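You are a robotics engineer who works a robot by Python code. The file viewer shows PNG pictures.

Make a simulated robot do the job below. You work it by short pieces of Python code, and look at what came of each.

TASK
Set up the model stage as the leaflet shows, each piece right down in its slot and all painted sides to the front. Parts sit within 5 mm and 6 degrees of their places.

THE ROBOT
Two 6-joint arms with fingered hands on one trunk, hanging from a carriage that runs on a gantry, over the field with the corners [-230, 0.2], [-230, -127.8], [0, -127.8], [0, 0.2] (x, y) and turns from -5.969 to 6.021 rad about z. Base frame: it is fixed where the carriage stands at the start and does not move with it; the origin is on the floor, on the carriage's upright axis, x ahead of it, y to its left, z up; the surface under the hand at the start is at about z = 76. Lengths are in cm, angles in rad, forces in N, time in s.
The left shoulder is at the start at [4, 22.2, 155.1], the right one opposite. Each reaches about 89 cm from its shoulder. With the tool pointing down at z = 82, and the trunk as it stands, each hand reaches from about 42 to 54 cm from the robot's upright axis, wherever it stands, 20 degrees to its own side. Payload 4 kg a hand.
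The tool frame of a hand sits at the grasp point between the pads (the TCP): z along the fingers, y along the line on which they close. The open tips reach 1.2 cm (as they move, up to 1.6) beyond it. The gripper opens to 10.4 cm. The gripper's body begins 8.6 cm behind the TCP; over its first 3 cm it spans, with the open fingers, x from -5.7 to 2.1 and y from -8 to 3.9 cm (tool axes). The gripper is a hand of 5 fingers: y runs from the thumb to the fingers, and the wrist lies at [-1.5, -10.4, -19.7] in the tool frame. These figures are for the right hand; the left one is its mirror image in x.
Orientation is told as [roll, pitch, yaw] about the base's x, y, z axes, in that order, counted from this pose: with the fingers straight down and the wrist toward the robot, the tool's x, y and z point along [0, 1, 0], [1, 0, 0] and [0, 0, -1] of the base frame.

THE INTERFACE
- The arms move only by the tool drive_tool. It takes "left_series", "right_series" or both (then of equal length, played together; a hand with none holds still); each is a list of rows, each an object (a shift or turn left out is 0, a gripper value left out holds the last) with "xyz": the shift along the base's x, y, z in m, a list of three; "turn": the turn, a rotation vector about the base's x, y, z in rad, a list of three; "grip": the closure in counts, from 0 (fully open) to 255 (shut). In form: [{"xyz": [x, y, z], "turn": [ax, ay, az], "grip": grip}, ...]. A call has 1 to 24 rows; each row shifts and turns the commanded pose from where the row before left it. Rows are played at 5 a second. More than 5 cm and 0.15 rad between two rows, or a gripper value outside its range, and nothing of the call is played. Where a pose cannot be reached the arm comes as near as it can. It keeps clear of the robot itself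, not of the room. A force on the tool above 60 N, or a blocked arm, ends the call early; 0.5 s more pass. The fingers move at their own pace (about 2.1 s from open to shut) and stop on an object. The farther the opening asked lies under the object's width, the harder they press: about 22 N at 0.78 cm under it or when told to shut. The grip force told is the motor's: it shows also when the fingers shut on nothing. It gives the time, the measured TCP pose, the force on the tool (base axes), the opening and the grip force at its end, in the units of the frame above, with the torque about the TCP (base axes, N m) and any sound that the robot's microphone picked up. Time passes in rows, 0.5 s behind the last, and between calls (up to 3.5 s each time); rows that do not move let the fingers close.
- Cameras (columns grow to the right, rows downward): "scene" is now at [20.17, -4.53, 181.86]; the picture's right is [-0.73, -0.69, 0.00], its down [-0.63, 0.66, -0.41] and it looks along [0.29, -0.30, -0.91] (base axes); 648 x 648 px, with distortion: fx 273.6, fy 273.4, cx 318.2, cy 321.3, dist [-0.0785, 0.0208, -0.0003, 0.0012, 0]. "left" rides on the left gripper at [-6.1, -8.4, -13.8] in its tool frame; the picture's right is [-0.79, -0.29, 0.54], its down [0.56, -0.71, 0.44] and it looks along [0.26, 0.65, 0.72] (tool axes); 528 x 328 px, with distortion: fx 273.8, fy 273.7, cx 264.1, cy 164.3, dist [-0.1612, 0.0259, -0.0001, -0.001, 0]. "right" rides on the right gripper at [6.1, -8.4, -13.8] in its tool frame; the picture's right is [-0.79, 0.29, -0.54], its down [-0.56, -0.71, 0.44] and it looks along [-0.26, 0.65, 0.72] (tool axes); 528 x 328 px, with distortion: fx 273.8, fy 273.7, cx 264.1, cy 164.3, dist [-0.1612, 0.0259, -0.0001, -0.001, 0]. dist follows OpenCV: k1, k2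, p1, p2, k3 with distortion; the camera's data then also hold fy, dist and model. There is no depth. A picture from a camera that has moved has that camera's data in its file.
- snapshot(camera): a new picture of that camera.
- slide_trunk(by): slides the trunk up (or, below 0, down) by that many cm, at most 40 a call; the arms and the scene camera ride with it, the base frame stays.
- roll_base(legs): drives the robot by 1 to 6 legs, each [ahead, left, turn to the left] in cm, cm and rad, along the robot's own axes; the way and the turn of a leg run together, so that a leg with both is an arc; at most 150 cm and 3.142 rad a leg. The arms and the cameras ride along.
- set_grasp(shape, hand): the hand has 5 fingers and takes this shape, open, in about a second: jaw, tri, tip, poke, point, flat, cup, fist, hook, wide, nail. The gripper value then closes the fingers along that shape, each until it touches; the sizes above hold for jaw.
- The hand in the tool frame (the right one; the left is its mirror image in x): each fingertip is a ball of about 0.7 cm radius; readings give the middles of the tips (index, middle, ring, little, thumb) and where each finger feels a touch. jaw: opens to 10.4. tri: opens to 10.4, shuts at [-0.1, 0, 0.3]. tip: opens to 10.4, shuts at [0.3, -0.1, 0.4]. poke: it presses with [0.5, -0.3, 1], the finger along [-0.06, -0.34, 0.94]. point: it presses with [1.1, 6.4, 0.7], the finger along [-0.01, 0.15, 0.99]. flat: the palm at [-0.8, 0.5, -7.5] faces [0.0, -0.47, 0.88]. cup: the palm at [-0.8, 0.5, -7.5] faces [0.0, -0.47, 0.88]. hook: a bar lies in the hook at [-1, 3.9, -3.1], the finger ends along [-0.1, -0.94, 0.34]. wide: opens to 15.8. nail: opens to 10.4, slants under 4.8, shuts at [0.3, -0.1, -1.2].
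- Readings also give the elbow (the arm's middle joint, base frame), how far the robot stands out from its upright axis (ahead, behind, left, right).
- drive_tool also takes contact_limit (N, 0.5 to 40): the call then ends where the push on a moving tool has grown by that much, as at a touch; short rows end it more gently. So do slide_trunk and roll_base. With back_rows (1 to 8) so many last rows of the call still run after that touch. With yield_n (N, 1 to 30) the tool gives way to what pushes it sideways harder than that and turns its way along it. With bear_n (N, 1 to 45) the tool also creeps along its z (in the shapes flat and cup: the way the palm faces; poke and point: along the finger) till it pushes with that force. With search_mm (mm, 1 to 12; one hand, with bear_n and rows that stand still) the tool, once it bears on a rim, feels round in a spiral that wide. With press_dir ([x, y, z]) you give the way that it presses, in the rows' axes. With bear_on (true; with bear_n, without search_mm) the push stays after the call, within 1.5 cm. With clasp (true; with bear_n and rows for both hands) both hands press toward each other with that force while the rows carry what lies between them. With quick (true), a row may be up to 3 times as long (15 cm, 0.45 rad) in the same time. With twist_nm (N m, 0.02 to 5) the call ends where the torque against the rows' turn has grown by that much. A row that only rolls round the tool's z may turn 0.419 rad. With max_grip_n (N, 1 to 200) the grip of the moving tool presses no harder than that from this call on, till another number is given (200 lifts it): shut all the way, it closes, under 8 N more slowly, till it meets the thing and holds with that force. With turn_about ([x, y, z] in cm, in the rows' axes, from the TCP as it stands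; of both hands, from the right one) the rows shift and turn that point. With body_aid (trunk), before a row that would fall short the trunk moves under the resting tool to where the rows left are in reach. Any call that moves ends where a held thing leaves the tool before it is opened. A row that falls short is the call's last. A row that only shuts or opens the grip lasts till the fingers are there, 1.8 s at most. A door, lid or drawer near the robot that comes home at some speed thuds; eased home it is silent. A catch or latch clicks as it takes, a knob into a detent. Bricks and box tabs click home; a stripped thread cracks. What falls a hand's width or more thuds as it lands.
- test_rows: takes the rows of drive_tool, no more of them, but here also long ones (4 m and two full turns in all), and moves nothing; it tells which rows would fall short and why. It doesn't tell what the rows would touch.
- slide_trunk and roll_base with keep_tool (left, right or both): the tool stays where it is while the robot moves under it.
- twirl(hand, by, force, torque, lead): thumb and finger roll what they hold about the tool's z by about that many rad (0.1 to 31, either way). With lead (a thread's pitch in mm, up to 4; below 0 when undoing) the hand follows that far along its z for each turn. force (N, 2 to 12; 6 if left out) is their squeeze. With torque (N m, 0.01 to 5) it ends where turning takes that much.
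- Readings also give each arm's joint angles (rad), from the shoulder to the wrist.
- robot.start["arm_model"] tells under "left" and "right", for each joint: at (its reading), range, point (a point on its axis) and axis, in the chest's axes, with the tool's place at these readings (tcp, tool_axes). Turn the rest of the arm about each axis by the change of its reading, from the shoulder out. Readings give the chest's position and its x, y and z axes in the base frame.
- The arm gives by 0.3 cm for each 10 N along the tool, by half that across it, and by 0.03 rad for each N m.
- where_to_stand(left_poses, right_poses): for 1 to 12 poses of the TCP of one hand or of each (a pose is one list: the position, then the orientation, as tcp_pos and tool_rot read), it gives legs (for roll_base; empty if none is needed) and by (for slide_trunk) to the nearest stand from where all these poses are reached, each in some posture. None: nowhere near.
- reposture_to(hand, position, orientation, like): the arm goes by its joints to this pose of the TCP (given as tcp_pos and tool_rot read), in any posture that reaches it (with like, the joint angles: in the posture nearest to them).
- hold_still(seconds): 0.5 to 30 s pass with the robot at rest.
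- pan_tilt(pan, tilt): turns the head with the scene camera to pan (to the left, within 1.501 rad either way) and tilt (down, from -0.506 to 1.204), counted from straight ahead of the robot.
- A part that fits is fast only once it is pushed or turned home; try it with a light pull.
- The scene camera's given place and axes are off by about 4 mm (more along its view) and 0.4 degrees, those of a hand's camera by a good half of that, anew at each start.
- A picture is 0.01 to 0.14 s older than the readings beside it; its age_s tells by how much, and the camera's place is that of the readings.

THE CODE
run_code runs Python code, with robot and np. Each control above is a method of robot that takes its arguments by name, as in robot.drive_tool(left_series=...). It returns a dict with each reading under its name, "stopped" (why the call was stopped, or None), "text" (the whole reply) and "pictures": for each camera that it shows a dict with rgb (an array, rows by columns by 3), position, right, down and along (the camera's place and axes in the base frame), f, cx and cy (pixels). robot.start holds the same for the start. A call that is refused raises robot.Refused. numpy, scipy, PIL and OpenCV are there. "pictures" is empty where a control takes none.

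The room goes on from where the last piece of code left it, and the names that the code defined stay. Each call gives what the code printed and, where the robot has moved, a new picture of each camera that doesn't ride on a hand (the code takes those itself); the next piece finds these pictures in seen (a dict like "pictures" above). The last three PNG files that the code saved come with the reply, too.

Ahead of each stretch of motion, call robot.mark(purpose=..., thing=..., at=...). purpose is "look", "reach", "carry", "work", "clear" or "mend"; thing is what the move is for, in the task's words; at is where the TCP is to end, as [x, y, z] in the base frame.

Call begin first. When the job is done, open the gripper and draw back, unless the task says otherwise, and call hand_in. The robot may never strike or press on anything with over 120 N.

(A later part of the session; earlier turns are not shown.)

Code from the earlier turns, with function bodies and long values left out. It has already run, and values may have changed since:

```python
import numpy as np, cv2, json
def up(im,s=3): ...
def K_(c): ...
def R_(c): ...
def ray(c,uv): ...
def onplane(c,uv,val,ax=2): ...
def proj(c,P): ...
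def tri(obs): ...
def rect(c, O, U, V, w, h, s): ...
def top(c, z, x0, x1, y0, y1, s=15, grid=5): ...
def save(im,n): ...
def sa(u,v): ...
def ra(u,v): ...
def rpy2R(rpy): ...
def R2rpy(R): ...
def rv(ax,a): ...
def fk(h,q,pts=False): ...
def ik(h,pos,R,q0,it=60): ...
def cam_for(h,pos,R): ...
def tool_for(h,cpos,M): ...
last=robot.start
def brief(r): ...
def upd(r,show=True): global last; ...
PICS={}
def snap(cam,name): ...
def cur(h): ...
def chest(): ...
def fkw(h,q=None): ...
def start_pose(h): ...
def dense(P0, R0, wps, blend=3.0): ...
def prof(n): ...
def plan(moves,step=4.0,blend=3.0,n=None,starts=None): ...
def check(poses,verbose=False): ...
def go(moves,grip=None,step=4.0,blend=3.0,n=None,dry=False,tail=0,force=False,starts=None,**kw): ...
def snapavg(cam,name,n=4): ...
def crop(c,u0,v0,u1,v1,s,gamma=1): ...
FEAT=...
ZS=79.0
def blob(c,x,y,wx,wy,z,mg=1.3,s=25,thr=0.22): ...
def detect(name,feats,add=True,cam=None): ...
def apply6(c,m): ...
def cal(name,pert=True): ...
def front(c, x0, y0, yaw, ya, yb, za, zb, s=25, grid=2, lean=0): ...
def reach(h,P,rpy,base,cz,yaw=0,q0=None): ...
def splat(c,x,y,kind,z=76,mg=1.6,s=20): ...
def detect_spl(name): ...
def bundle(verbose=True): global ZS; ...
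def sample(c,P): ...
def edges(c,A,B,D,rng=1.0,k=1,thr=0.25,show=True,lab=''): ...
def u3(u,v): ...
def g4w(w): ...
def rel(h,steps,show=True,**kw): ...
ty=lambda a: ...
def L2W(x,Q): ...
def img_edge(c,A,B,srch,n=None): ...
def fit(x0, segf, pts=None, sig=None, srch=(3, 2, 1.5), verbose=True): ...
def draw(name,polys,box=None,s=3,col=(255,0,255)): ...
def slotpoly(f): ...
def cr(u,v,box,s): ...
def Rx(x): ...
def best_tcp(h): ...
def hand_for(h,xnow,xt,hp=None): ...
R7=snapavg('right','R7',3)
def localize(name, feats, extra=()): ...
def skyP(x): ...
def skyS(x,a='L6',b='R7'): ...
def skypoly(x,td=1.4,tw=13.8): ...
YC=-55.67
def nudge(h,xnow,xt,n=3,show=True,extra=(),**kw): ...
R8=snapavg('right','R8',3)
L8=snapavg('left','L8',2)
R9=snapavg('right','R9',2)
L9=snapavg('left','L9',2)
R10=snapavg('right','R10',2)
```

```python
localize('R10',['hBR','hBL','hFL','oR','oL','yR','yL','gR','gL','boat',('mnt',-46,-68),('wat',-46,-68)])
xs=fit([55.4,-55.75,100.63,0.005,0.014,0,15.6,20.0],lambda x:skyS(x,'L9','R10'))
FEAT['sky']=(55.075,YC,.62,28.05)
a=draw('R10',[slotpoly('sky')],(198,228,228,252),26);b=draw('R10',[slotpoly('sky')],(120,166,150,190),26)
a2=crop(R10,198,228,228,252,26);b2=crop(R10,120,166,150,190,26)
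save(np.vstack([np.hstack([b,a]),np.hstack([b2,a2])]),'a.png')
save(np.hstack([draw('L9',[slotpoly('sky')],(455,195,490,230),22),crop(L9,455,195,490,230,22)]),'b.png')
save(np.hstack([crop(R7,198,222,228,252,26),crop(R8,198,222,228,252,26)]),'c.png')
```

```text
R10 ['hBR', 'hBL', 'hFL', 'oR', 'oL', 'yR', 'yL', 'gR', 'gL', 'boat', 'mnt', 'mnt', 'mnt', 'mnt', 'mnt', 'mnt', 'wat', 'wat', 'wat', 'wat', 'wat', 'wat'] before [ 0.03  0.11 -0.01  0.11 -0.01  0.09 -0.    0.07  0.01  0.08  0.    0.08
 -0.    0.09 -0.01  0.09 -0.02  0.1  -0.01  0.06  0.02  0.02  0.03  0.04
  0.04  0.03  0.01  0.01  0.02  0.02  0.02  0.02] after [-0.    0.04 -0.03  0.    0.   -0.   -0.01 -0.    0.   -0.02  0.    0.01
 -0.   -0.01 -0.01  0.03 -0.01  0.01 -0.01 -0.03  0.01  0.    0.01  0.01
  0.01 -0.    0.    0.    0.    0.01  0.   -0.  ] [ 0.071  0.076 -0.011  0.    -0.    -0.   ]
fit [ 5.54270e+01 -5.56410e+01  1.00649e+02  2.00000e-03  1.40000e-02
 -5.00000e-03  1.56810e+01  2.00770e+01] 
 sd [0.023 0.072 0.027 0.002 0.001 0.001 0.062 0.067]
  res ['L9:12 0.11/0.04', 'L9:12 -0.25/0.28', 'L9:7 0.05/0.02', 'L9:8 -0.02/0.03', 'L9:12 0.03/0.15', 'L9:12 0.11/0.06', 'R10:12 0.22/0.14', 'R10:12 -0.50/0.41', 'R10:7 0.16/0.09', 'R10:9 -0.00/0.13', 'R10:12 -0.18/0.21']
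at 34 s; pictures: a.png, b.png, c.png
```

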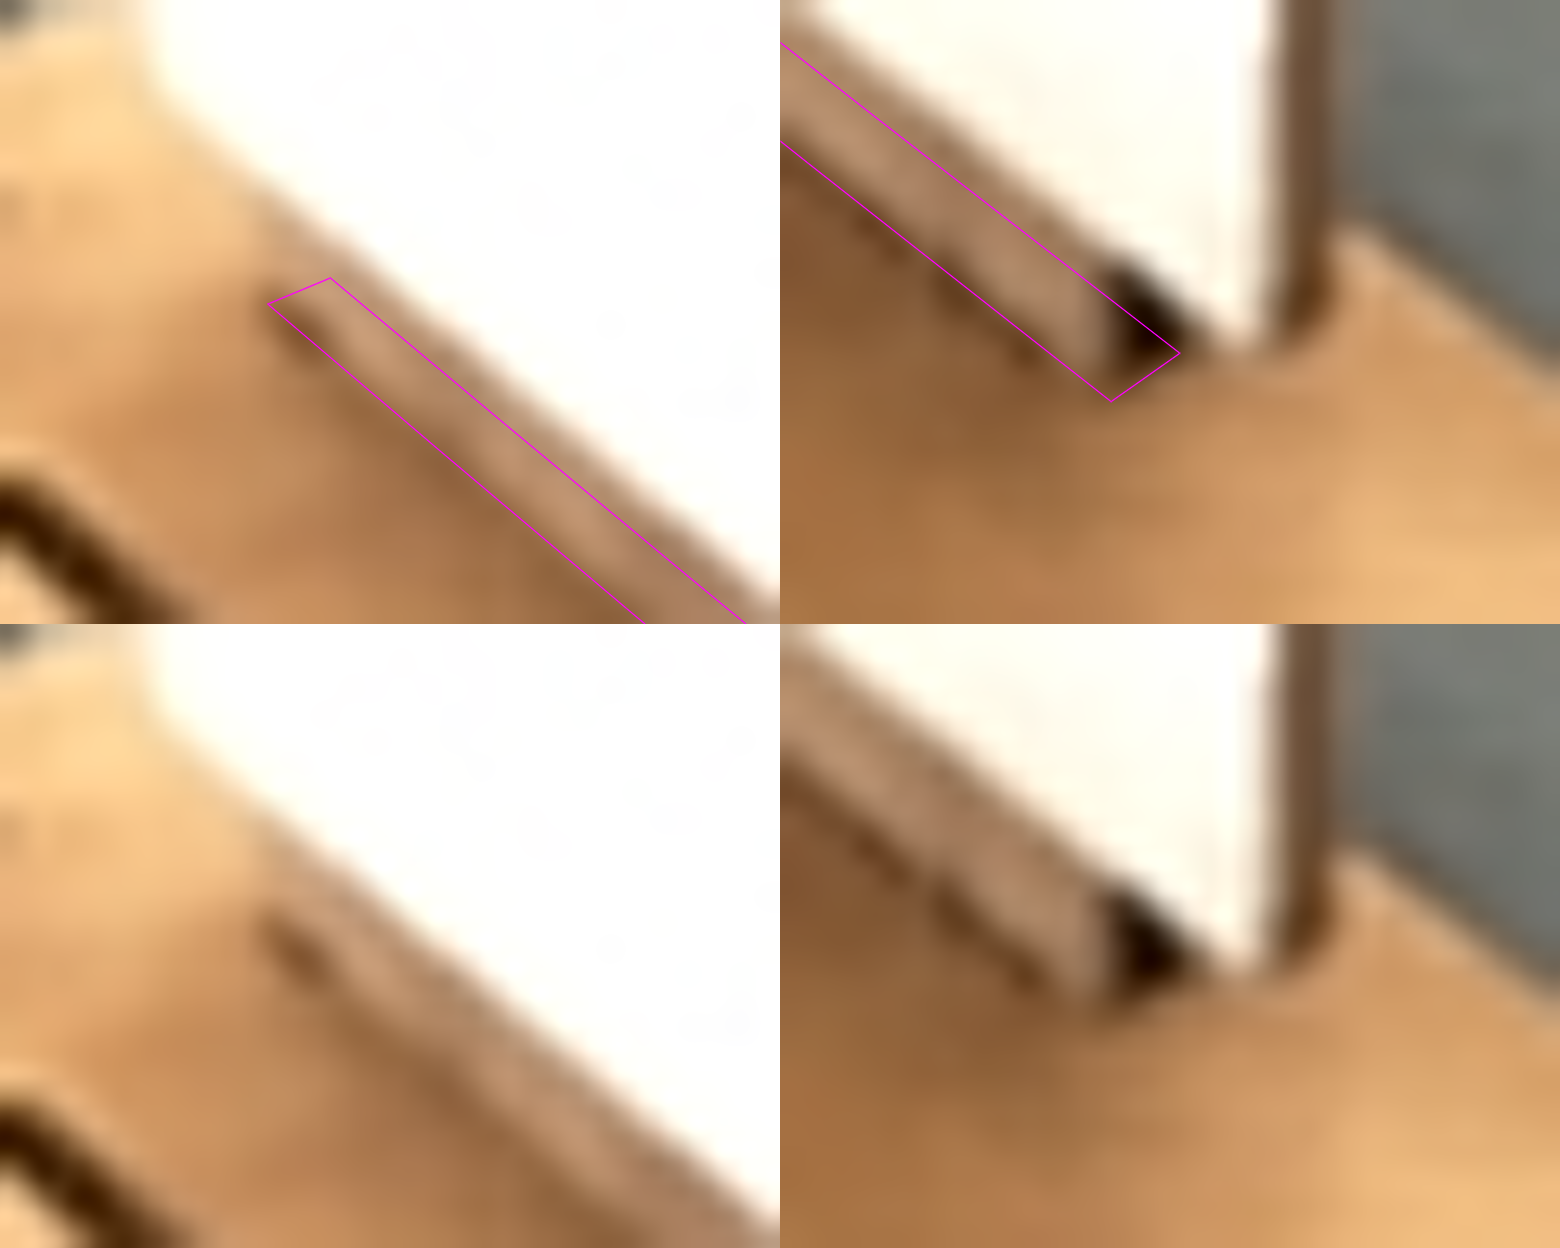

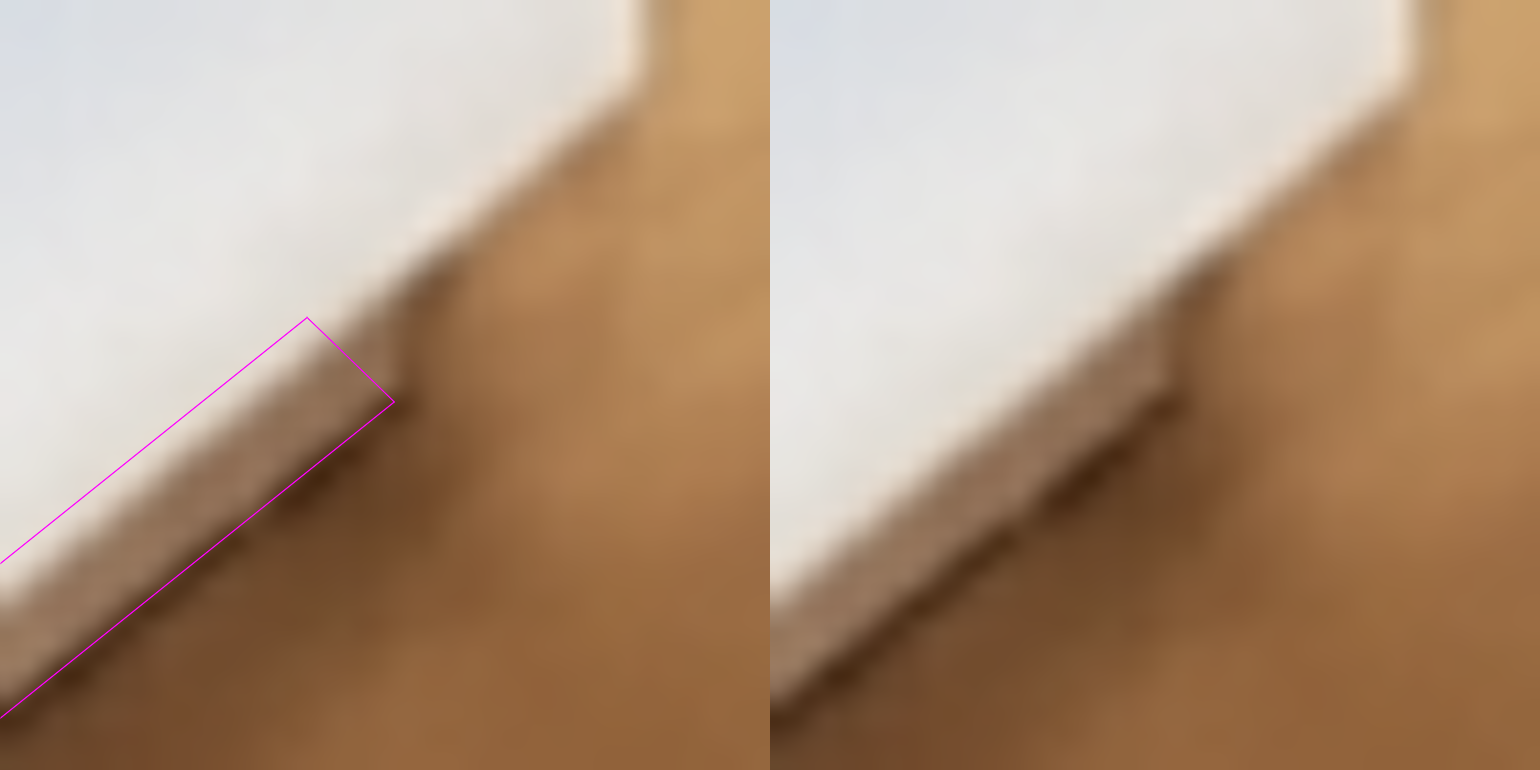

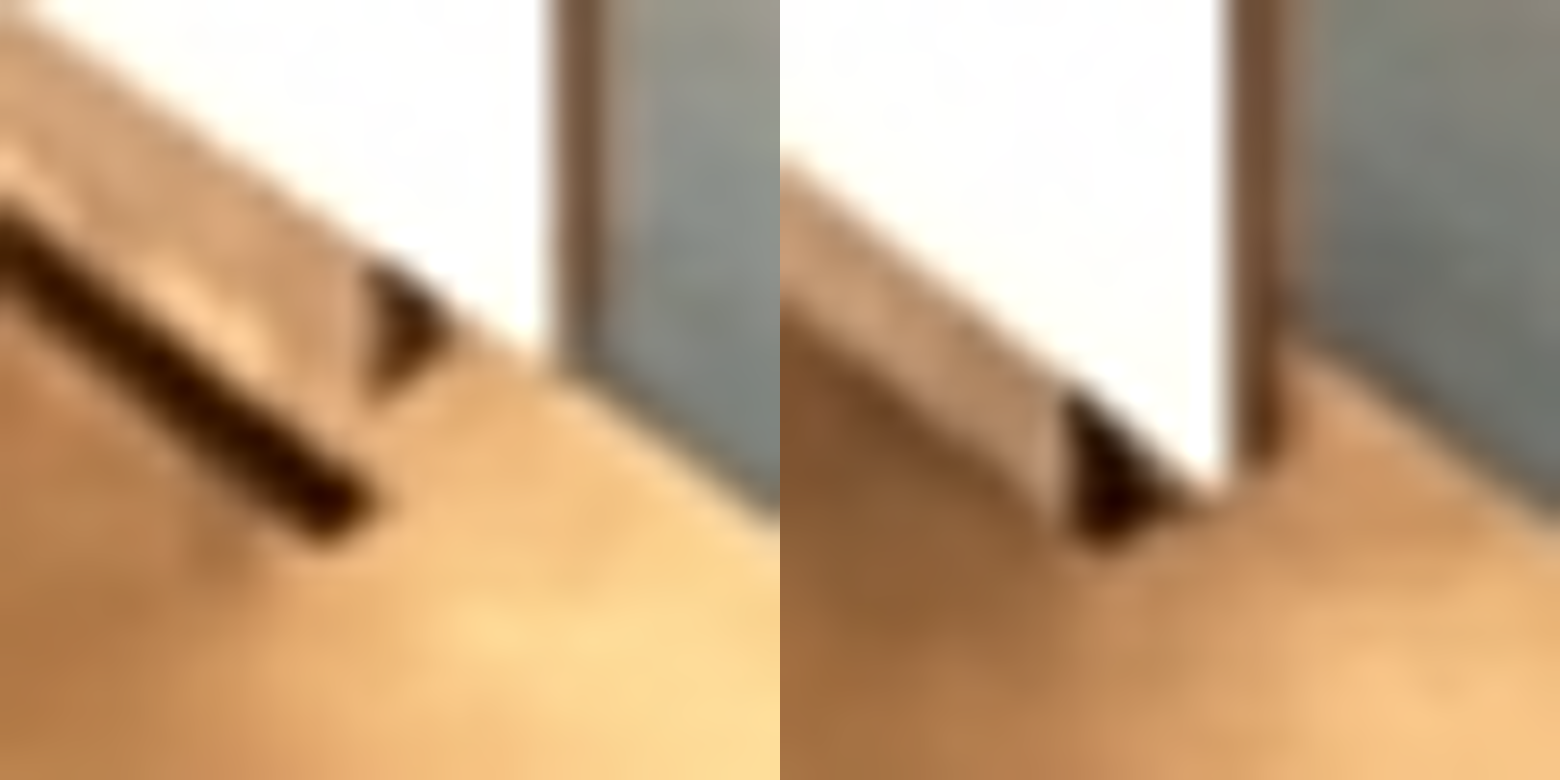

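```python
C=[-0.37,-14,-20.6]
rel('left',[{'d':(0,0.06,0.12),'t':(0.012,0,0.002)},{'d':(0,0.06,0),'t':(0.012,0,0.002)},{'d':(0,0,-0.17)},{'d':(0,0,-0.2)},{'d':(0,0,-0.2)}],contact_limit=3,turn_about=C)
def skylook(a,b):
    snapavg('left',a,2);snapavg('right',b,2)
    localize(a,['hBR','oR',('mnt',-58,-68),('wat',-61,-68)])
    localize(b,['hBR','hBL','hFL','oR','oL','yR','yL','gR','gL','boat',('mnt',-46,-68),('wat',-46,-68)])
    edges(cal(a),[55.08,-48,ZS],[55.08,-69,ZS],[1,0,0],0.9,k=4,thr=0.2)
    save(crop(PICS[b],110,150,250,275,8),'a.png')
skylook('L10','R11')
xs=fit([55.42,-55.9,100.55,0.026,0.014,0,15.6,20.0],lambda x:skyS(x,'L10','R11'))
```

```text
t 35.7 stop=stopped in row 5 (left hand): the force on the tool changed by as much as was asked; the commanded pose now lies on the row's line, as far along as the tool got left [55.39, -56.08, 99.85] [0.028, -0.094, -0.101] F [0.0, 1.0, -1.8] T [-0.02, -0.01, 0.0] w 0.07 gf 21.9
    left_touch [[-0.61, 0.3, 0.29], [0.98, 0.12, 0.22], None, None, [0.1, -0.33, 0.25]]
    stopped in row 5 (left hand) the force on the tool changed by as much as was asked; the commanded pose now lies on the row's line, as far along as the tool got
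L10 ['hBR', 'mnt', 'mnt', 'mnt', 'wat', 'wat'] before [-0.04  0.04 -0.06 -0.06 -0.08 -0.05 -0.04] after [ 0.01  0.01 -0.01 -0.01 -0.02  0.01  0.01] [-0.006 -0.058  0.003 -0.    -0.     0.   ]
R11 ['hBR', 'hBL', 'hFL', 'oR', 'oL', 'yR', 'yL', 'gR', 'gL', 'boat', 'mnt', 'mnt', 'mnt', 'mnt', 'mnt', 'mnt', 'wat', 'wat', 'wat', 'wat', 'wat', 'wat'] before [ 0.04  0.11 -0.03  0.11 -0.    0.1  -0.    0.08  0.01  0.08  0.01  0.09
 -0.01  0.1  -0.    0.11  0.    0.09 -0.01  0.07  0.03  0.03  0.04  0.06
  0.06  0.04  0.02  0.02  0.02  0.03  0.02  0.02] after [-0.    0.03 -0.05  0.    0.01 -0.   -0.02 -0.   -0.   -0.03 -0.    0.01
 -0.01  0.   -0.01  0.04  0.01  0.   -0.02 -0.02  0.01  0.    0.01  0.02
  0.02  0.01  0.01 -0.01 -0.    0.01  0.   -0.  ] [ 0.066  0.092 -0.013  0.    -0.    -0.   ]
 [ 55.1 -50.6  79.1] -0.40 (11) 128,89,58>109,77,53 | -0.21 (23) 93,60,35>184,148,120 | 0.22 (16) 179,145,118>249,240,232
 [ 55.1 -55.9  79.1] -0.41 (10) 124,85,54>121,88,64 | -0.23 (21) 97,64,37>174,138,111 | 0.19 (17) 170,136,109>243,235,226
 [ 55.1 -61.1  79.1] -0.43 (6) 112,78,50>117,87,62 | -0.26 (18) 92,61,36>161,128,100 | 0.16 (19) 158,126,100>238,230,221
 [ 55.1 -66.4  79.1] -0.46 (4) 110,74,46>109,78,54 | -0.28 (14) 94,62,37>153,120,94 | 0.13 (20) 151,119,93>233,225,214
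fit [ 5.53170e+01 -5.61450e+01  1.00807e+02  2.40000e-02  1.20000e-02
  1.00000e-03  1.55770e+01  2.00350e+01] 
 sd [0.022 0.069 0.025 0.001 0.001 0.001 0.059 0.062]
  res ['L10:12 0.08/0.03', 'L10:12 -0.25/0.27', 'L10:7 0.06/0.03', 'L10:8 -0.04/0.03', 'L10:12 0.02/0.08', 'L10:12 0.11/0.05', 'R11:12 0.28/0.16', 'R11:12 -0.58/0.43', 'R11:7 0.34/0.02', 'R11:9 -0.01/0.13', 'R11:12 -0.14/0.11']
at 36 s; pictures: scene, a.png
```

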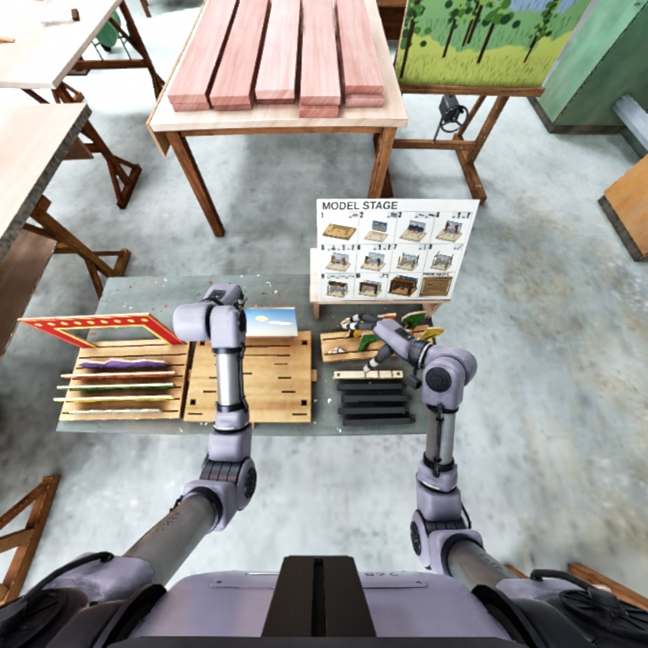

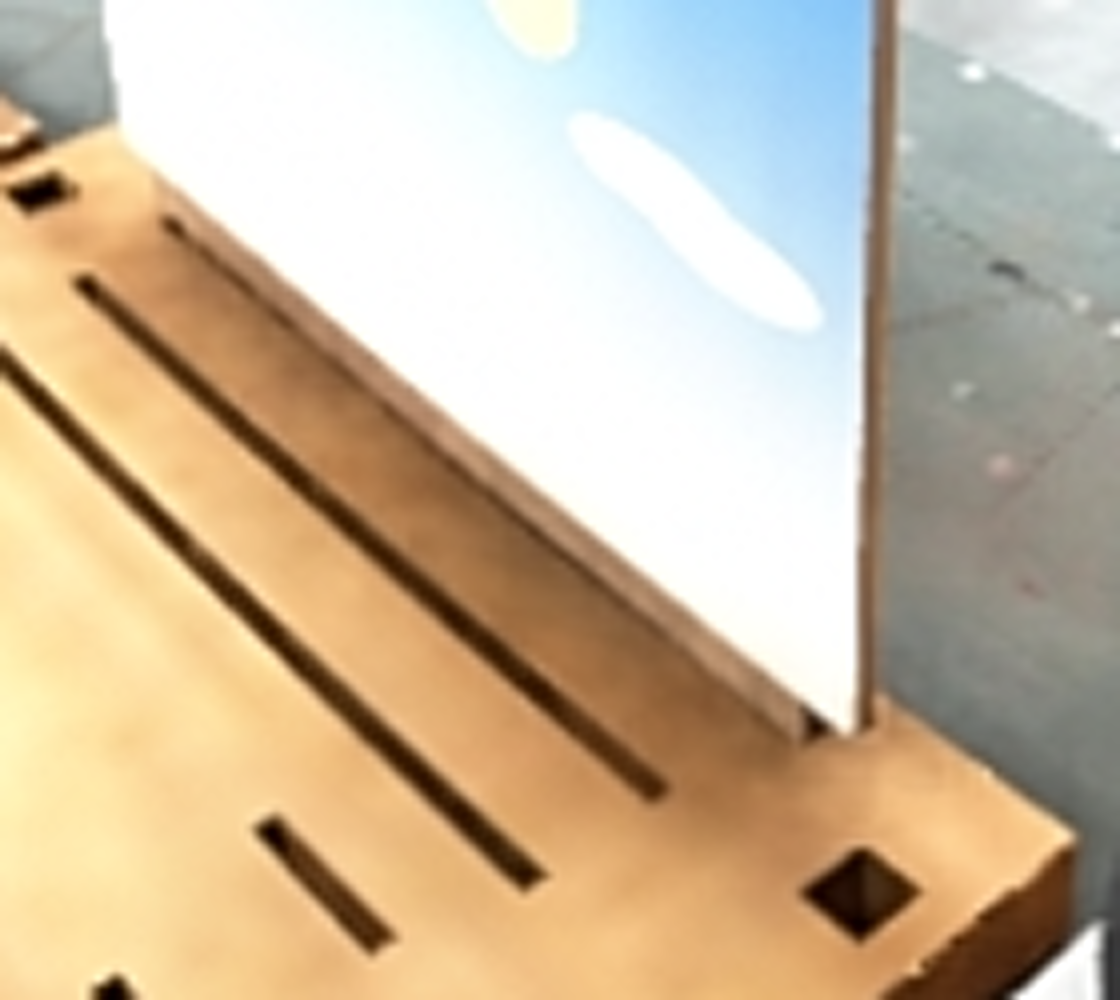

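```python
rel('left',[{'d':(0.02,0,-0.1)},{'d':(0,0,-0.12)},{'d':(0,0,-0.12)},{'d':(0,0,-0.12)},{},{}],contact_limit=9)
skylook('L11','R12')
xs=fit([55.32,-56.14,100.4,0.024,0.012,0,15.6,20.0],lambda x:skyS(x,'L11','R12'))
```

```text
t 37.0 stop=None left [55.55, -56.04, 99.41] [0.028, -0.094, -0.101] F [1.0, -0.5, -2.6] T [0.02, -0.03, 0.02] w 0.07 gf 21.8
    left_mean force [0.19, 0.01, -2.07]
    left_touch [[-0.64, 0.32, 0.28], [1.01, 0.15, 0.25], None, None, [0.06, -0.32, 0.29]]
    right_mean force [0.34, -0.15, 0.01]
L11 ['mnt', 'mnt', 'mnt', 'wat', 'wat'] before [0.05 0.04 0.03 0.05 0.06] after [ 0.   -0.   -0.01  0.    0.01] [ 0.008  0.019 -0.031  0.    -0.    -0.   ]
R12 ['hBR', 'hBL', 'hFL', 'oR', 'oL', 'yR', 'yL', 'gR', 'gL', 'boat', 'mnt', 'mnt', 'mnt', 'mnt', 'mnt', 'mnt', 'wat', 'wat', 'wat', 'wat', 'wat', 'wat'] before [ 0.04  0.11 -0.03  0.11  0.    0.09  0.    0.07  0.02  0.08  0.01  0.08
  0.    0.08 -0.    0.1   0.01  0.11  0.01  0.08  0.04  0.04  0.05  0.06
  0.05  0.04  0.03  0.03  0.03  0.03  0.04  0.04] after [-0.01  0.04 -0.07  0.01  0.01 -0.   -0.02  0.   -0.01 -0.02 -0.   -0.
 -0.01 -0.01 -0.01  0.03  0.01  0.01 -0.01 -0.02  0.01  0.    0.02  0.02
  0.02 -0.    0.   -0.   -0.    0.01  0.01  0.  ] [ 0.061  0.082 -0.016  0.    -0.    -0.   ]
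 [ 55.1 -50.6  79.1] -0.45 (4) 128,88,57>128,92,66 | -0.26 (14) 110,73,46>166,130,104 | 0.15 (17) 163,130,105>237,229,221
 [ 55.1 -55.9  79.1] -0.31 (11) 112,75,45>159,124,98 | 0.10 (18) 158,125,100>236,228,220
 [ 55.1 -61.1  79.1] -0.32 (10) 104,71,44>148,116,90 | 0.06 (20) 147,116,92>231,224,215
 [ 55.1 -66.4  79.1] -0.32 (9) 100,67,40>137,107,83 | 0.02 (20) 137,107,84>223,215,206
fit [ 5.54200e+01 -5.61150e+01  1.00418e+02  2.70000e-02  1.40000e-02
 -0.00000e+00  1.55960e+01  2.01260e+01] 
 sd [0.022 0.068 0.025 0.001 0.001 0.001 0.058 0.063]
  res ['L11:12 0.15/0.04', 'L11:11 -0.20/0.20', 'L11:7 0.07/0.03', 'L11:8 -0.03/0.03', 'L11:12 0.04/0.11', 'L11:12 0.10/0.05', 'R12:12 0.22/0.15', 'R12:12 -0.46/0.29', 'R12:7 -0.09/0.06', 'R12:9 -0.00/0.08', 'R12:12 -0.13/0.13']
at 37 s; pictures: scene, a.png
```

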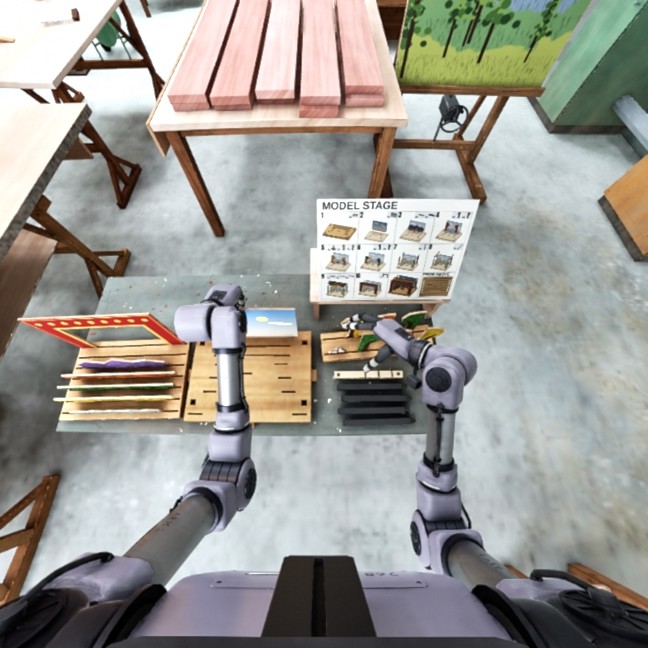

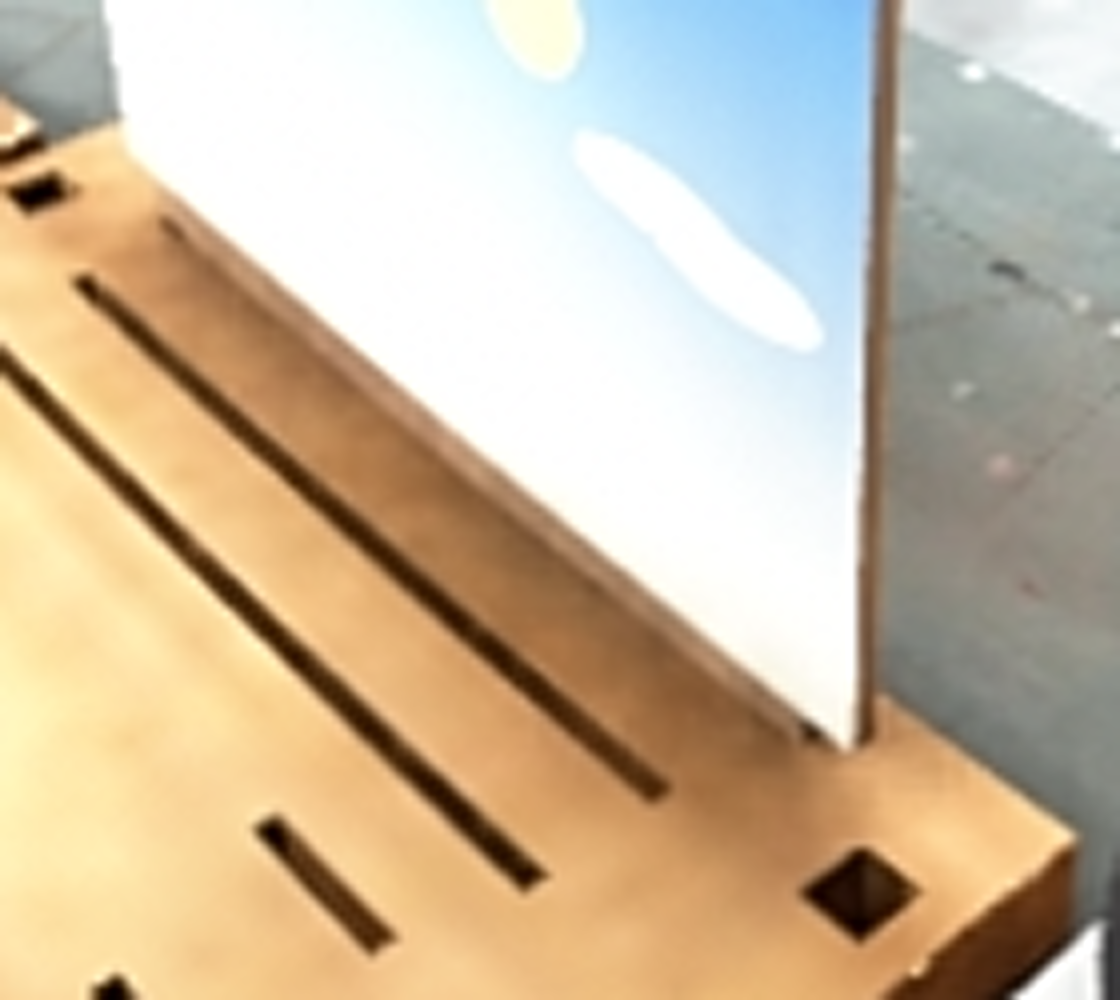

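```python
robot.mark(purpose='work',thing='sky backdrop',at=[55.3,-55.6,98.1])
rel('left',[{'d':(0,-0.14,0)},{'d':(0,0,-0.12),'t':(-0.008,0,0)},{'d':(0,0,-0.15),'t':(-0.008,0,0)},{'d':(0,0,-0.15),'t':(-0.008,0,0)}]+[{'d':(0,0,-0.22)}]*5+[{},{}],contact_limit=9,turn_about=[-0.35,0.53,-20.5])
skylook('L12','R13')
xs=fit([55.4,-55.67,100.42+last['left_tcp_pos'][2]-99.41,0.003,0.012,0,15.6,20.0],lambda x:skyS(x,'L12','R13'))
```

```text
t 39.4 stop=None left [55.45, -55.7, 98.11] [0.011, -0.097, -0.102] F [0.1, 4.0, 3.1] T [-0.03, 0.02, 0.02] w 0.07 gf 22.1
    left_mean force [-0.1, 3.02, 2.26]
    left_touch [[-0.53, 0.32, 0.25], [1.01, 0.13, 0.23], None, None, [0.08, -0.37, 0.27]]
    right_mean force [-0.35, 0.39, 0.41]
L12 ['mnt', 'mnt', 'mnt', 'wat', 'wat'] before [0.04 0.04 0.02 0.05 0.05] after [-0.   -0.   -0.02  0.01  0.01] [ 0.003  0.013 -0.034  0.    -0.     0.   ]
R13 ['hBR', 'hBL', 'hFL', 'oR', 'oL', 'yR', 'yL', 'gR', 'gL', 'boat', 'mnt', 'mnt', 'mnt', 'mnt', 'mnt', 'mnt', 'wat', 'wat', 'wat', 'wat', 'wat', 'wat'] before [0.13 0.05 0.1  0.07 0.11 0.08 0.09 0.05 0.13 0.06 0.09 0.02 0.11 0.05
 0.08 0.07 0.12 0.08 0.1  0.02 0.16 0.14 0.15 0.16 0.14 0.13 0.13 0.13
 0.13 0.13 0.13 0.11] after [ 0.    0.02 -0.05 -0.    0.01  0.01 -0.02  0.01  0.   -0.   -0.   -0.02
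 -0.   -0.02 -0.01  0.02  0.01  0.01 -0.01 -0.03  0.01  0.    0.02  0.02
  0.01 -0.   -0.    0.01  0.    0.    0.01 -0.01] [-0.015  0.084 -0.015  0.     0.001  0.   ]
 [ 55.1 -50.6  79.1] -0.29 (24) 115,81,54>220,212,202
 [ 55.1 -55.9  79.1] -0.30 (25) 109,76,49>218,211,202
 [ 55.1 -61.1  79.1] -0.31 (26) 100,70,45>213,206,196
 [ 55.1 -66.4  79.1] -0.32 (25) 96,66,41>204,197,186
fit [ 5.5457e+01 -5.5682e+01  9.9087e+01  3.0000e-03  1.8000e-02 -0.0000e+00
  1.5582e+01  2.0018e+01] 
 sd [0.022 0.07  0.027 0.002 0.001 0.001 0.061 0.064]
  res ['L12:12 0.06/0.03', 'L12:11 -0.24/0.17', 'L12:7 0.03/0.02', 'L12:8 0.02/0.02', 'L12:12 0.00/0.14', 'L12:12 0.03/0.03', 'R13:12 0.23/0.14', 'R13:12 -0.40/0.47', 'R13:6 0.67/0.12', 'R13:9 -0.00/0.08', 'R13:12 -0.05/0.10']
at 39 s; pictures: scene, a.png
```

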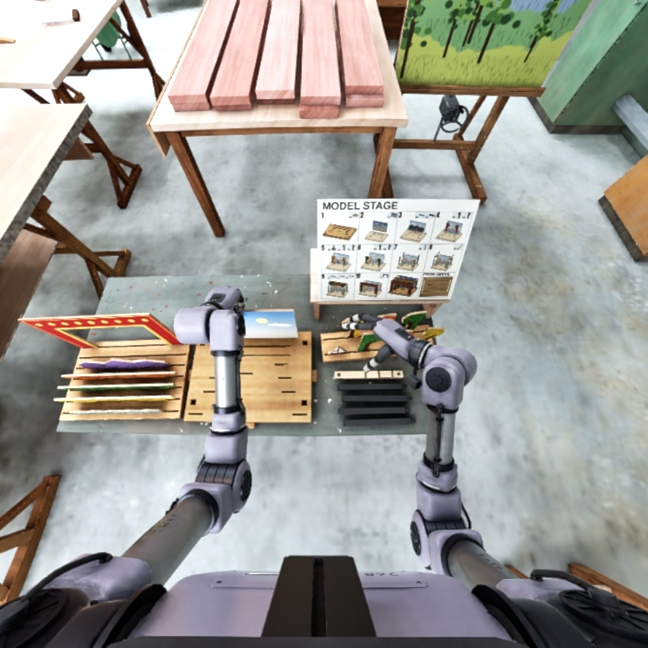

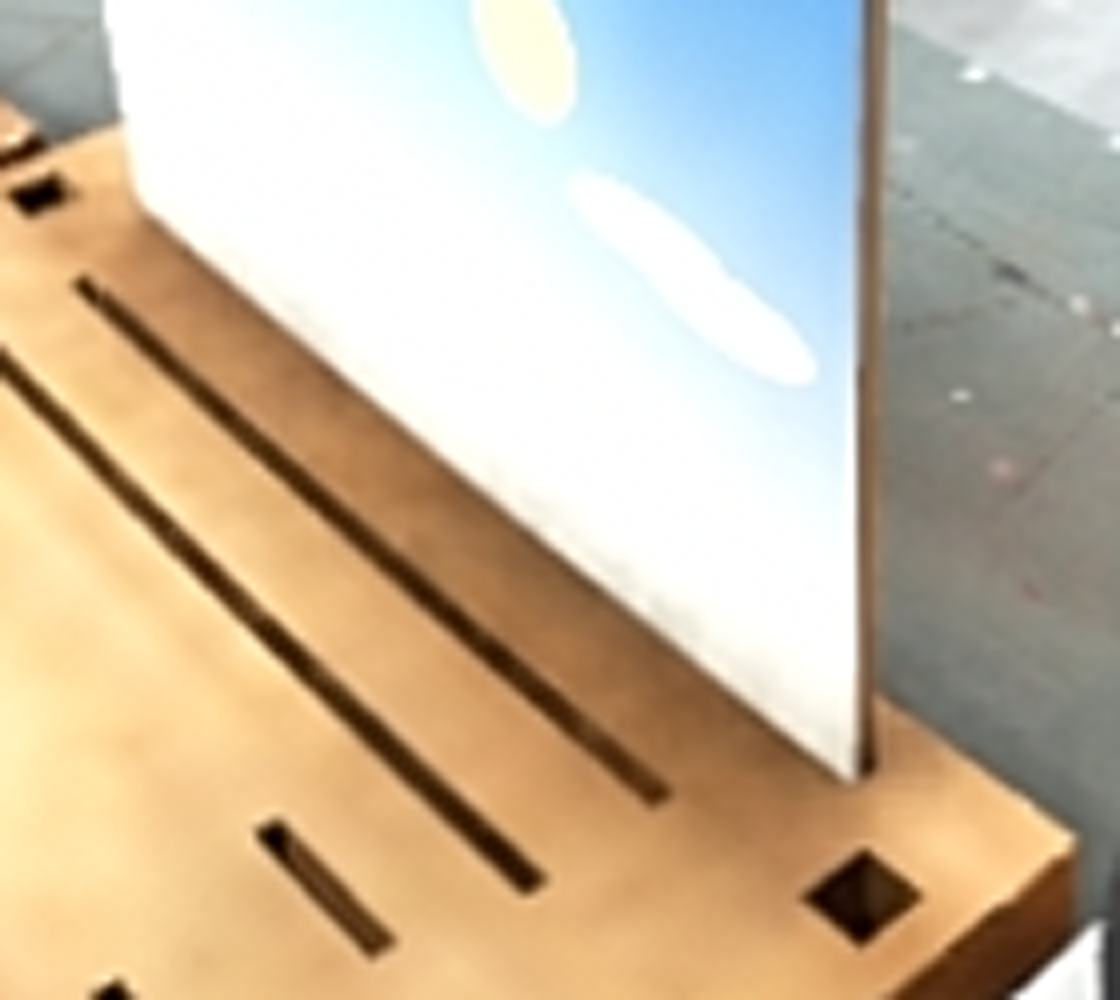

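```python
RY=0.037
def rackx(k,y): return 52.78-3.8*k-RY*(y+30.7)   # k: 0 frame,1 sky,2 mountains,3 orange,4 green,5 yellow,6 water
ims=[front(cal(n),rackx(2,-12.2)-.3,-12.2,RY,5,-31,76,90,22,grid=1) for n in ('L2','R0','L5','R4')]
save(np.vstack([np.hstack(ims[:2]),np.hstack(ims[2:])]),'a.png')
save(np.hstack([top(cal('S2'),80.5,26,50,-34,10,17),top(cal('S0'),80.5,26,50,-34,10,17)]),'b.png')
```

```text
at 39 s; pictures: a.png, b.png
```

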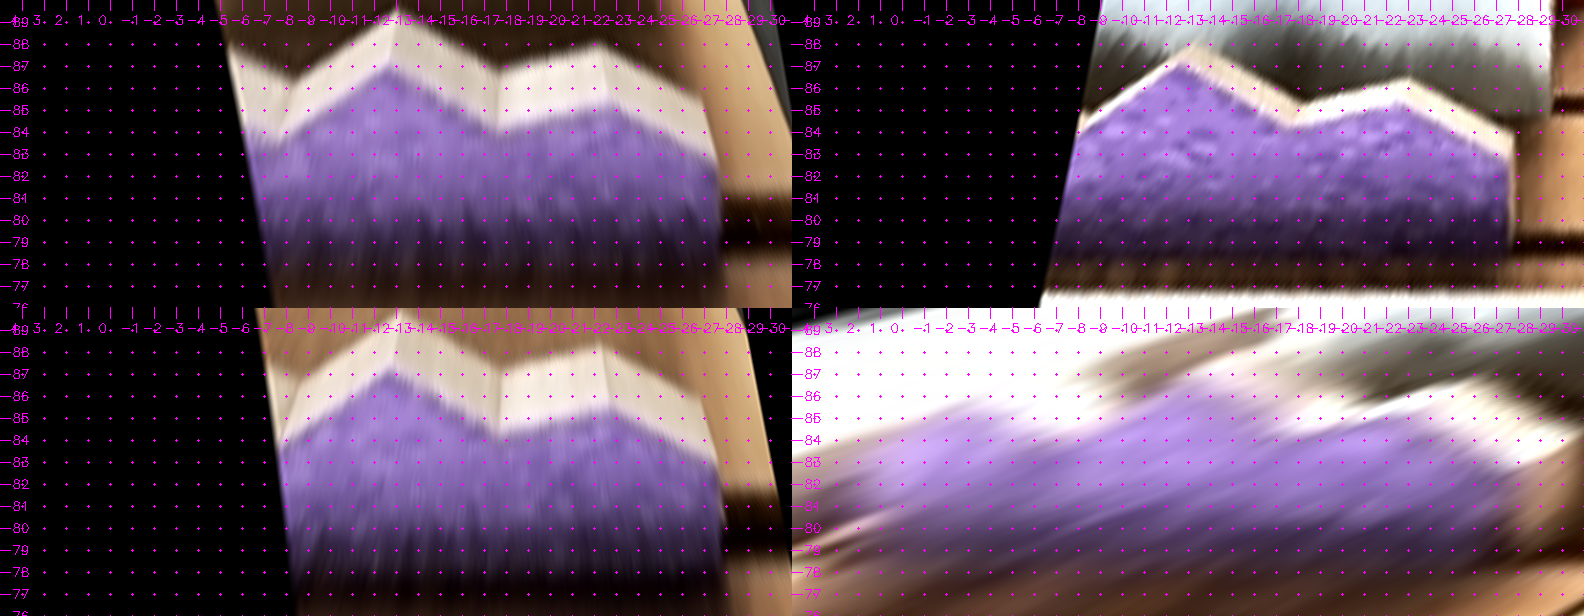

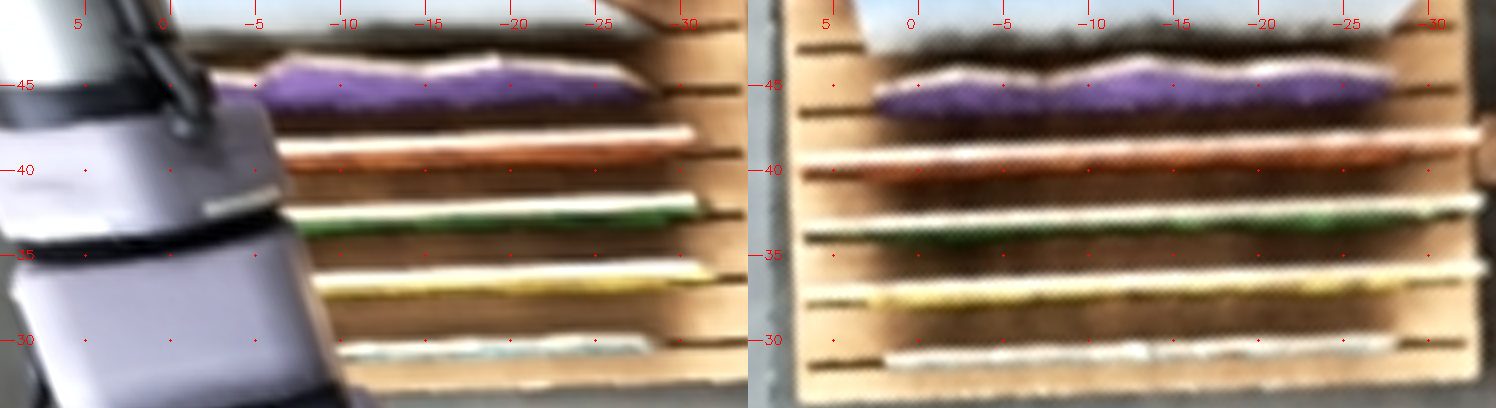

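```python
robot.mark(purpose='clear',thing='sky backdrop',at=[55.2,-55.7,101.5])
rel('left',[{'g':g4w(2.4)}])
robot.mark(purpose='reach',thing='mountain flat',at=[44.5,-12.75,85.5])
P,R=cur('left');Rg=rpy2R((0,-0.28,-0.035))
wp=[(P+[-0.1,0,3.8],R),((46,-44,101),rpy2R((0,-0.2,-0.06))),((43.8,-14,92),Rg),((44.5,-12.75,88.5),Rg),((44.5,-12.75,85.5),Rg)]
go({'left':wp},step=3.6,blend=2,dry=True)
go({'left':wp},step=3.6,blend=2)
L13=snapavg('left','L13',2);up(L13['rgb']).save('a.png')
```

```text
t 41.4 stop=None left [55.41, -55.81, 98.02] [0.01, -0.095, -0.102] F [-0.2, -0.7, -0.2] T [-0.01, -0.04, -0.01] w 2.45 gf 0.0
    left_mean force [-0.02, 0.41, 0.02]
    right_mean force [0.15, 0.07, 0.07]
 check left n 18 min margin 0.29 max err 0.01 max dq 0.37 q_end [ 0.12  0.85  0.    0.83  1.86 -0.59 -1.24]
every row is in reach
left fingertips at the last pose, as now bent (base frame): [[46.3, -13.6, 85.5], [46.4, -11.9, 85.5], [42.3, -10.2, 90.6], [41.9, -8.5, 91.2], [42.6, -12.7, 84.7]]
 check left n 18 min margin 0.29 max err 0.01 max dq 0.37 q_end [ 0.12  0.85  0.    0.83  1.86 -0.59 -1.24]
t 45.5 stopped=None base [-0.41, -78.09, -0.002] chest [-0.11, -78.03, 141.19]
 left pos [44.44, -12.74, 85.38] rot [-0.003, -0.281, -0.032] F [0.6, -0.5, -0.6] T [0.01, -0.01, 0.0] w 2.48 gf 0.0
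 right pos [43.02, -87.86, 104.09] rot [0.598, -0.304, 0.4] F [0.5, -0.7, -0.9] T [-0.04, 0.05, 0.01] w 10.38 gf 0.0
  left joints allow a turn about the tool's z of: [0.175, 0.0]
  err left [-0.06  0.01 -0.12] [-0.003 -0.001  0.002] fk [ 0.05 -0.09 -0.02]
at 45 s; pictures: scene, a.png
```

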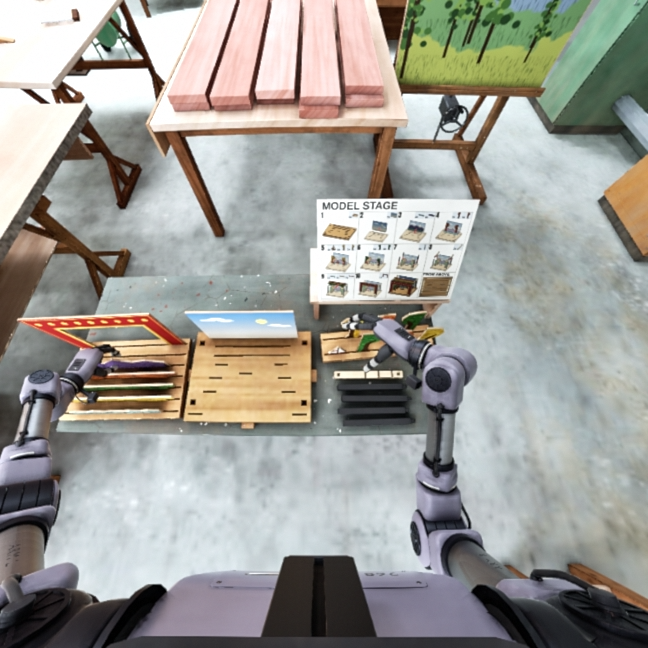

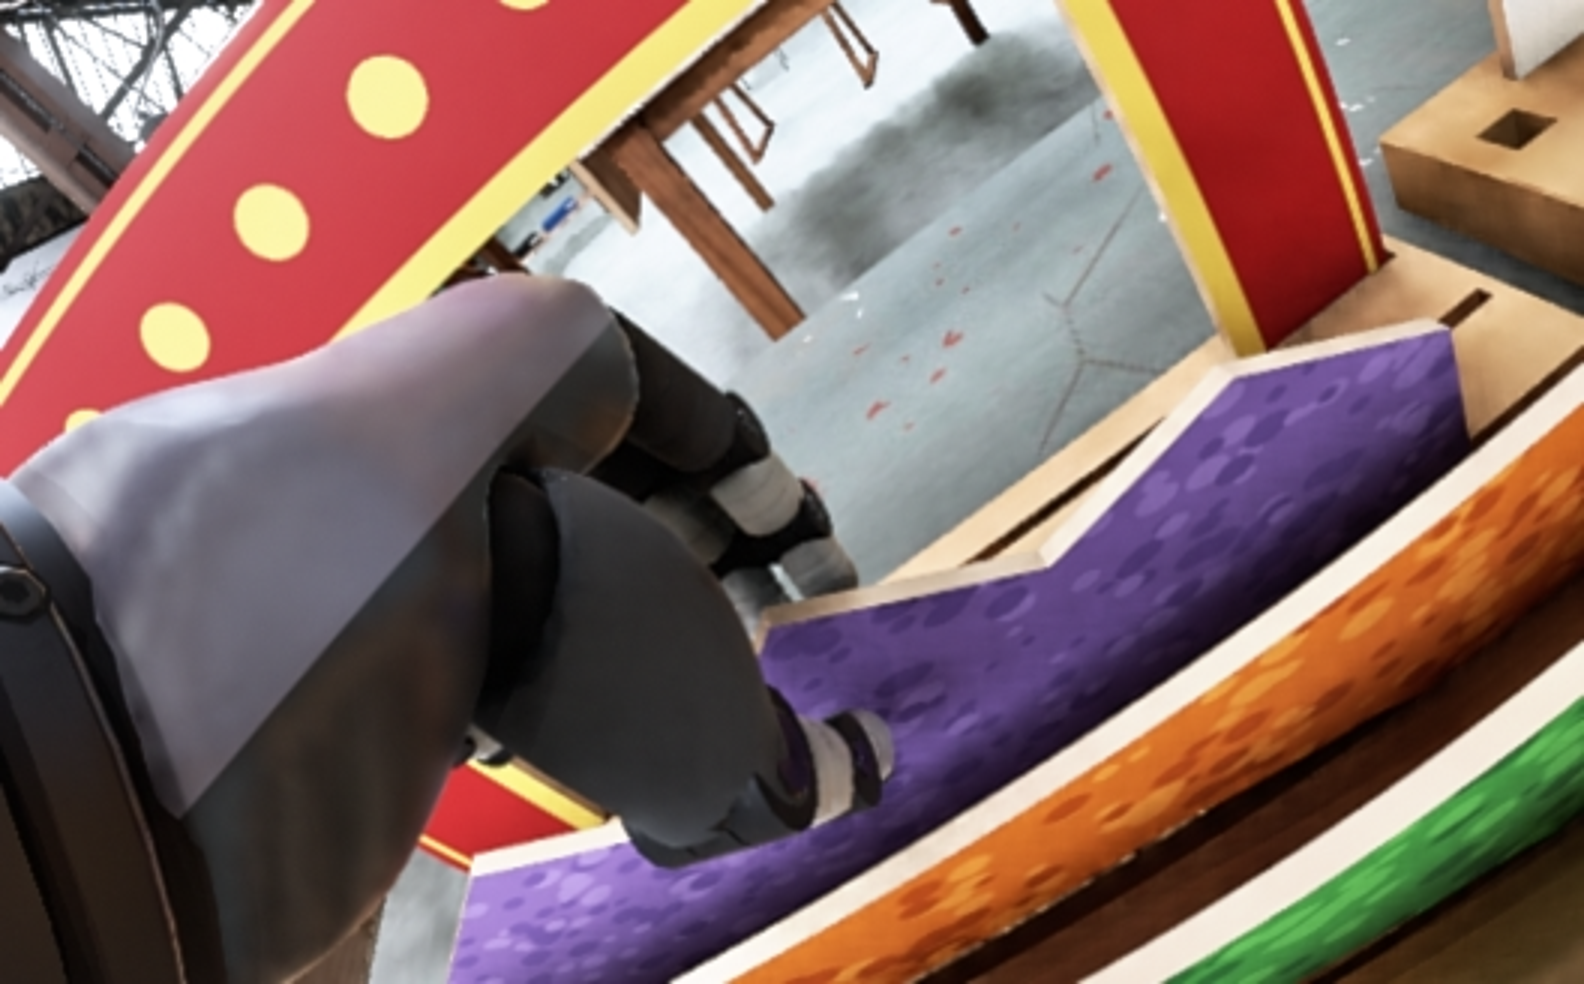

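```python
def mnt_out(h): return np.c_[np.arange(-15,16,5.),h]
def mntP0(x):
    o=mnt_out(x[6:13]);Q=lambda i:L2W(x,[o[i,0],o[i,1],-.3])
    return [('L13',Q(0),u3(470,877)),('L13',Q(3),u3(768,628)),('L13',Q(4),u3(1048,567)),('L13',Q(5),u3(1233,378)),('L13',Q(6),u3(1451,329)),('L13',L2W(x,[15,0,-.3]),u3(1470,440)),
            ('R0',Q(3),cr(113,324,(0,0),5)),('R0',Q(4),cr(268,488,(0,0),5)),('R0',Q(5),cr(406,561,(0,0),5)),('R0',Q(6),cr(541,697,(0,0),5)),('R0',L2W(x,[15,0,-.3]),cr(530,762,(0,0),5))]
def mntS0(x):
    o=mnt_out(x[6:13]);Q=lambda i,w=-.3:L2W(x,[o[i,0],o[i,1],w]);S=[]
    def sh(a,b,f0=.1,f1=.9):return a+(b-a)*f0,a+(b-a)*f1
    for n in('L13','R0','L2'):
        for i in (3,4,5):S.append((n,*sh(Q(i),Q(i+1))))
    S+=[('L13',*sh(Q(0),Q(1),.1,.7)),('L13',*sh(Q(6),L2W(x,[15,0,-.3]))),('L13',*sh(Q(0),L2W(x,[-15,0,-.3]),.1,.6)),('R0',*sh(Q(2),Q(3),.5,.9)),('L2',*sh(Q(2),Q(3)))]
    return S
xm=fit([44.5,-12.6,78.15,0,0,RY,4.5,7,5.5,9,6,7.2,4.6],mntS0,mntP0,sig=[.05,1,.05,.002,.03,.002]+[1]*7)
MH=xm[6:13].copy()
robot.mark(purpose='carry',thing='mountain flat',at=[51.67,-55.8,86.4])
rel('left',[{'g':255},{'d':(0,0,0.3)},{'d':(0,0,0.7)},{'d':(0,0,1.2)},{'d':(0,0,1.5)},{'d':(0,0,0.8)}])
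L14=snapavg('left','L14',2);up(L14['rgb']).save('a.png')
```

```text
pts [ 4.4747e+01 -1.2708e+01  7.8213e+01 -4.0000e-03  1.3300e-01  2.2000e-02
  5.6060e+00  7.0000e+00  5.5000e+00  7.9420e+00  4.9450e+00  6.1030e+00
  3.6770e+00] [[-12.2, 21.0], [7.1, -7.3], [1.8, -1.8], [-3.3, 2.0], [-3.8, 1.1], [1.7, 3.2], [8.1, 0.5], [2.8, 1.0], [3.5, -0.4], [2.1, 1.0], [0.2, 1.5]]
fit [ 4.4810e+01 -1.3083e+01  7.8144e+01 -0.0000e+00  7.5000e-02  5.7000e-02
  5.1340e+00  8.1170e+00  5.9060e+00  8.3150e+00  5.1930e+00  6.0940e+00
  3.3960e+00] 
 sd [0.142 0.029 0.05  0.002 0.017 0.006 0.075 0.082 0.258 0.077 0.067 0.063
 0.075]
  res ['L13:7 0.28/0.50', 'L13:9 0.05/0.33', 'L13:8 -0.11/0.15', 'R0:4 0.10/0.32', 'R0:3 -1.01/0.18', 'R0:4 1.10/0.08', 'L2:5 -0.89/0.32', 'L2:5 0.47/0.20', 'L2:4 -0.16/0.16', 'L13:3 0.00/0.02', 'L13:4 0.14/0.47', 'L13:0 0.00/0.00', 'R0:1 -0.34/0.00', 'L2:4 0.11/0.09']
t 48.5 stop=None left [44.39, -12.76, 89.9] [-0.001, -0.281, -0.032] F [0.3, 0.2, -1.5] T [0.01, -0.02, 0.02] w 0.22 gf 22.1
    left_touch [[-0.6, 0.18, 0.32], [0.92, 0.1, 0.25], None, None, [-0.08, -0.51, 0.37]]
at 49 s; pictures: scene, a.png
```

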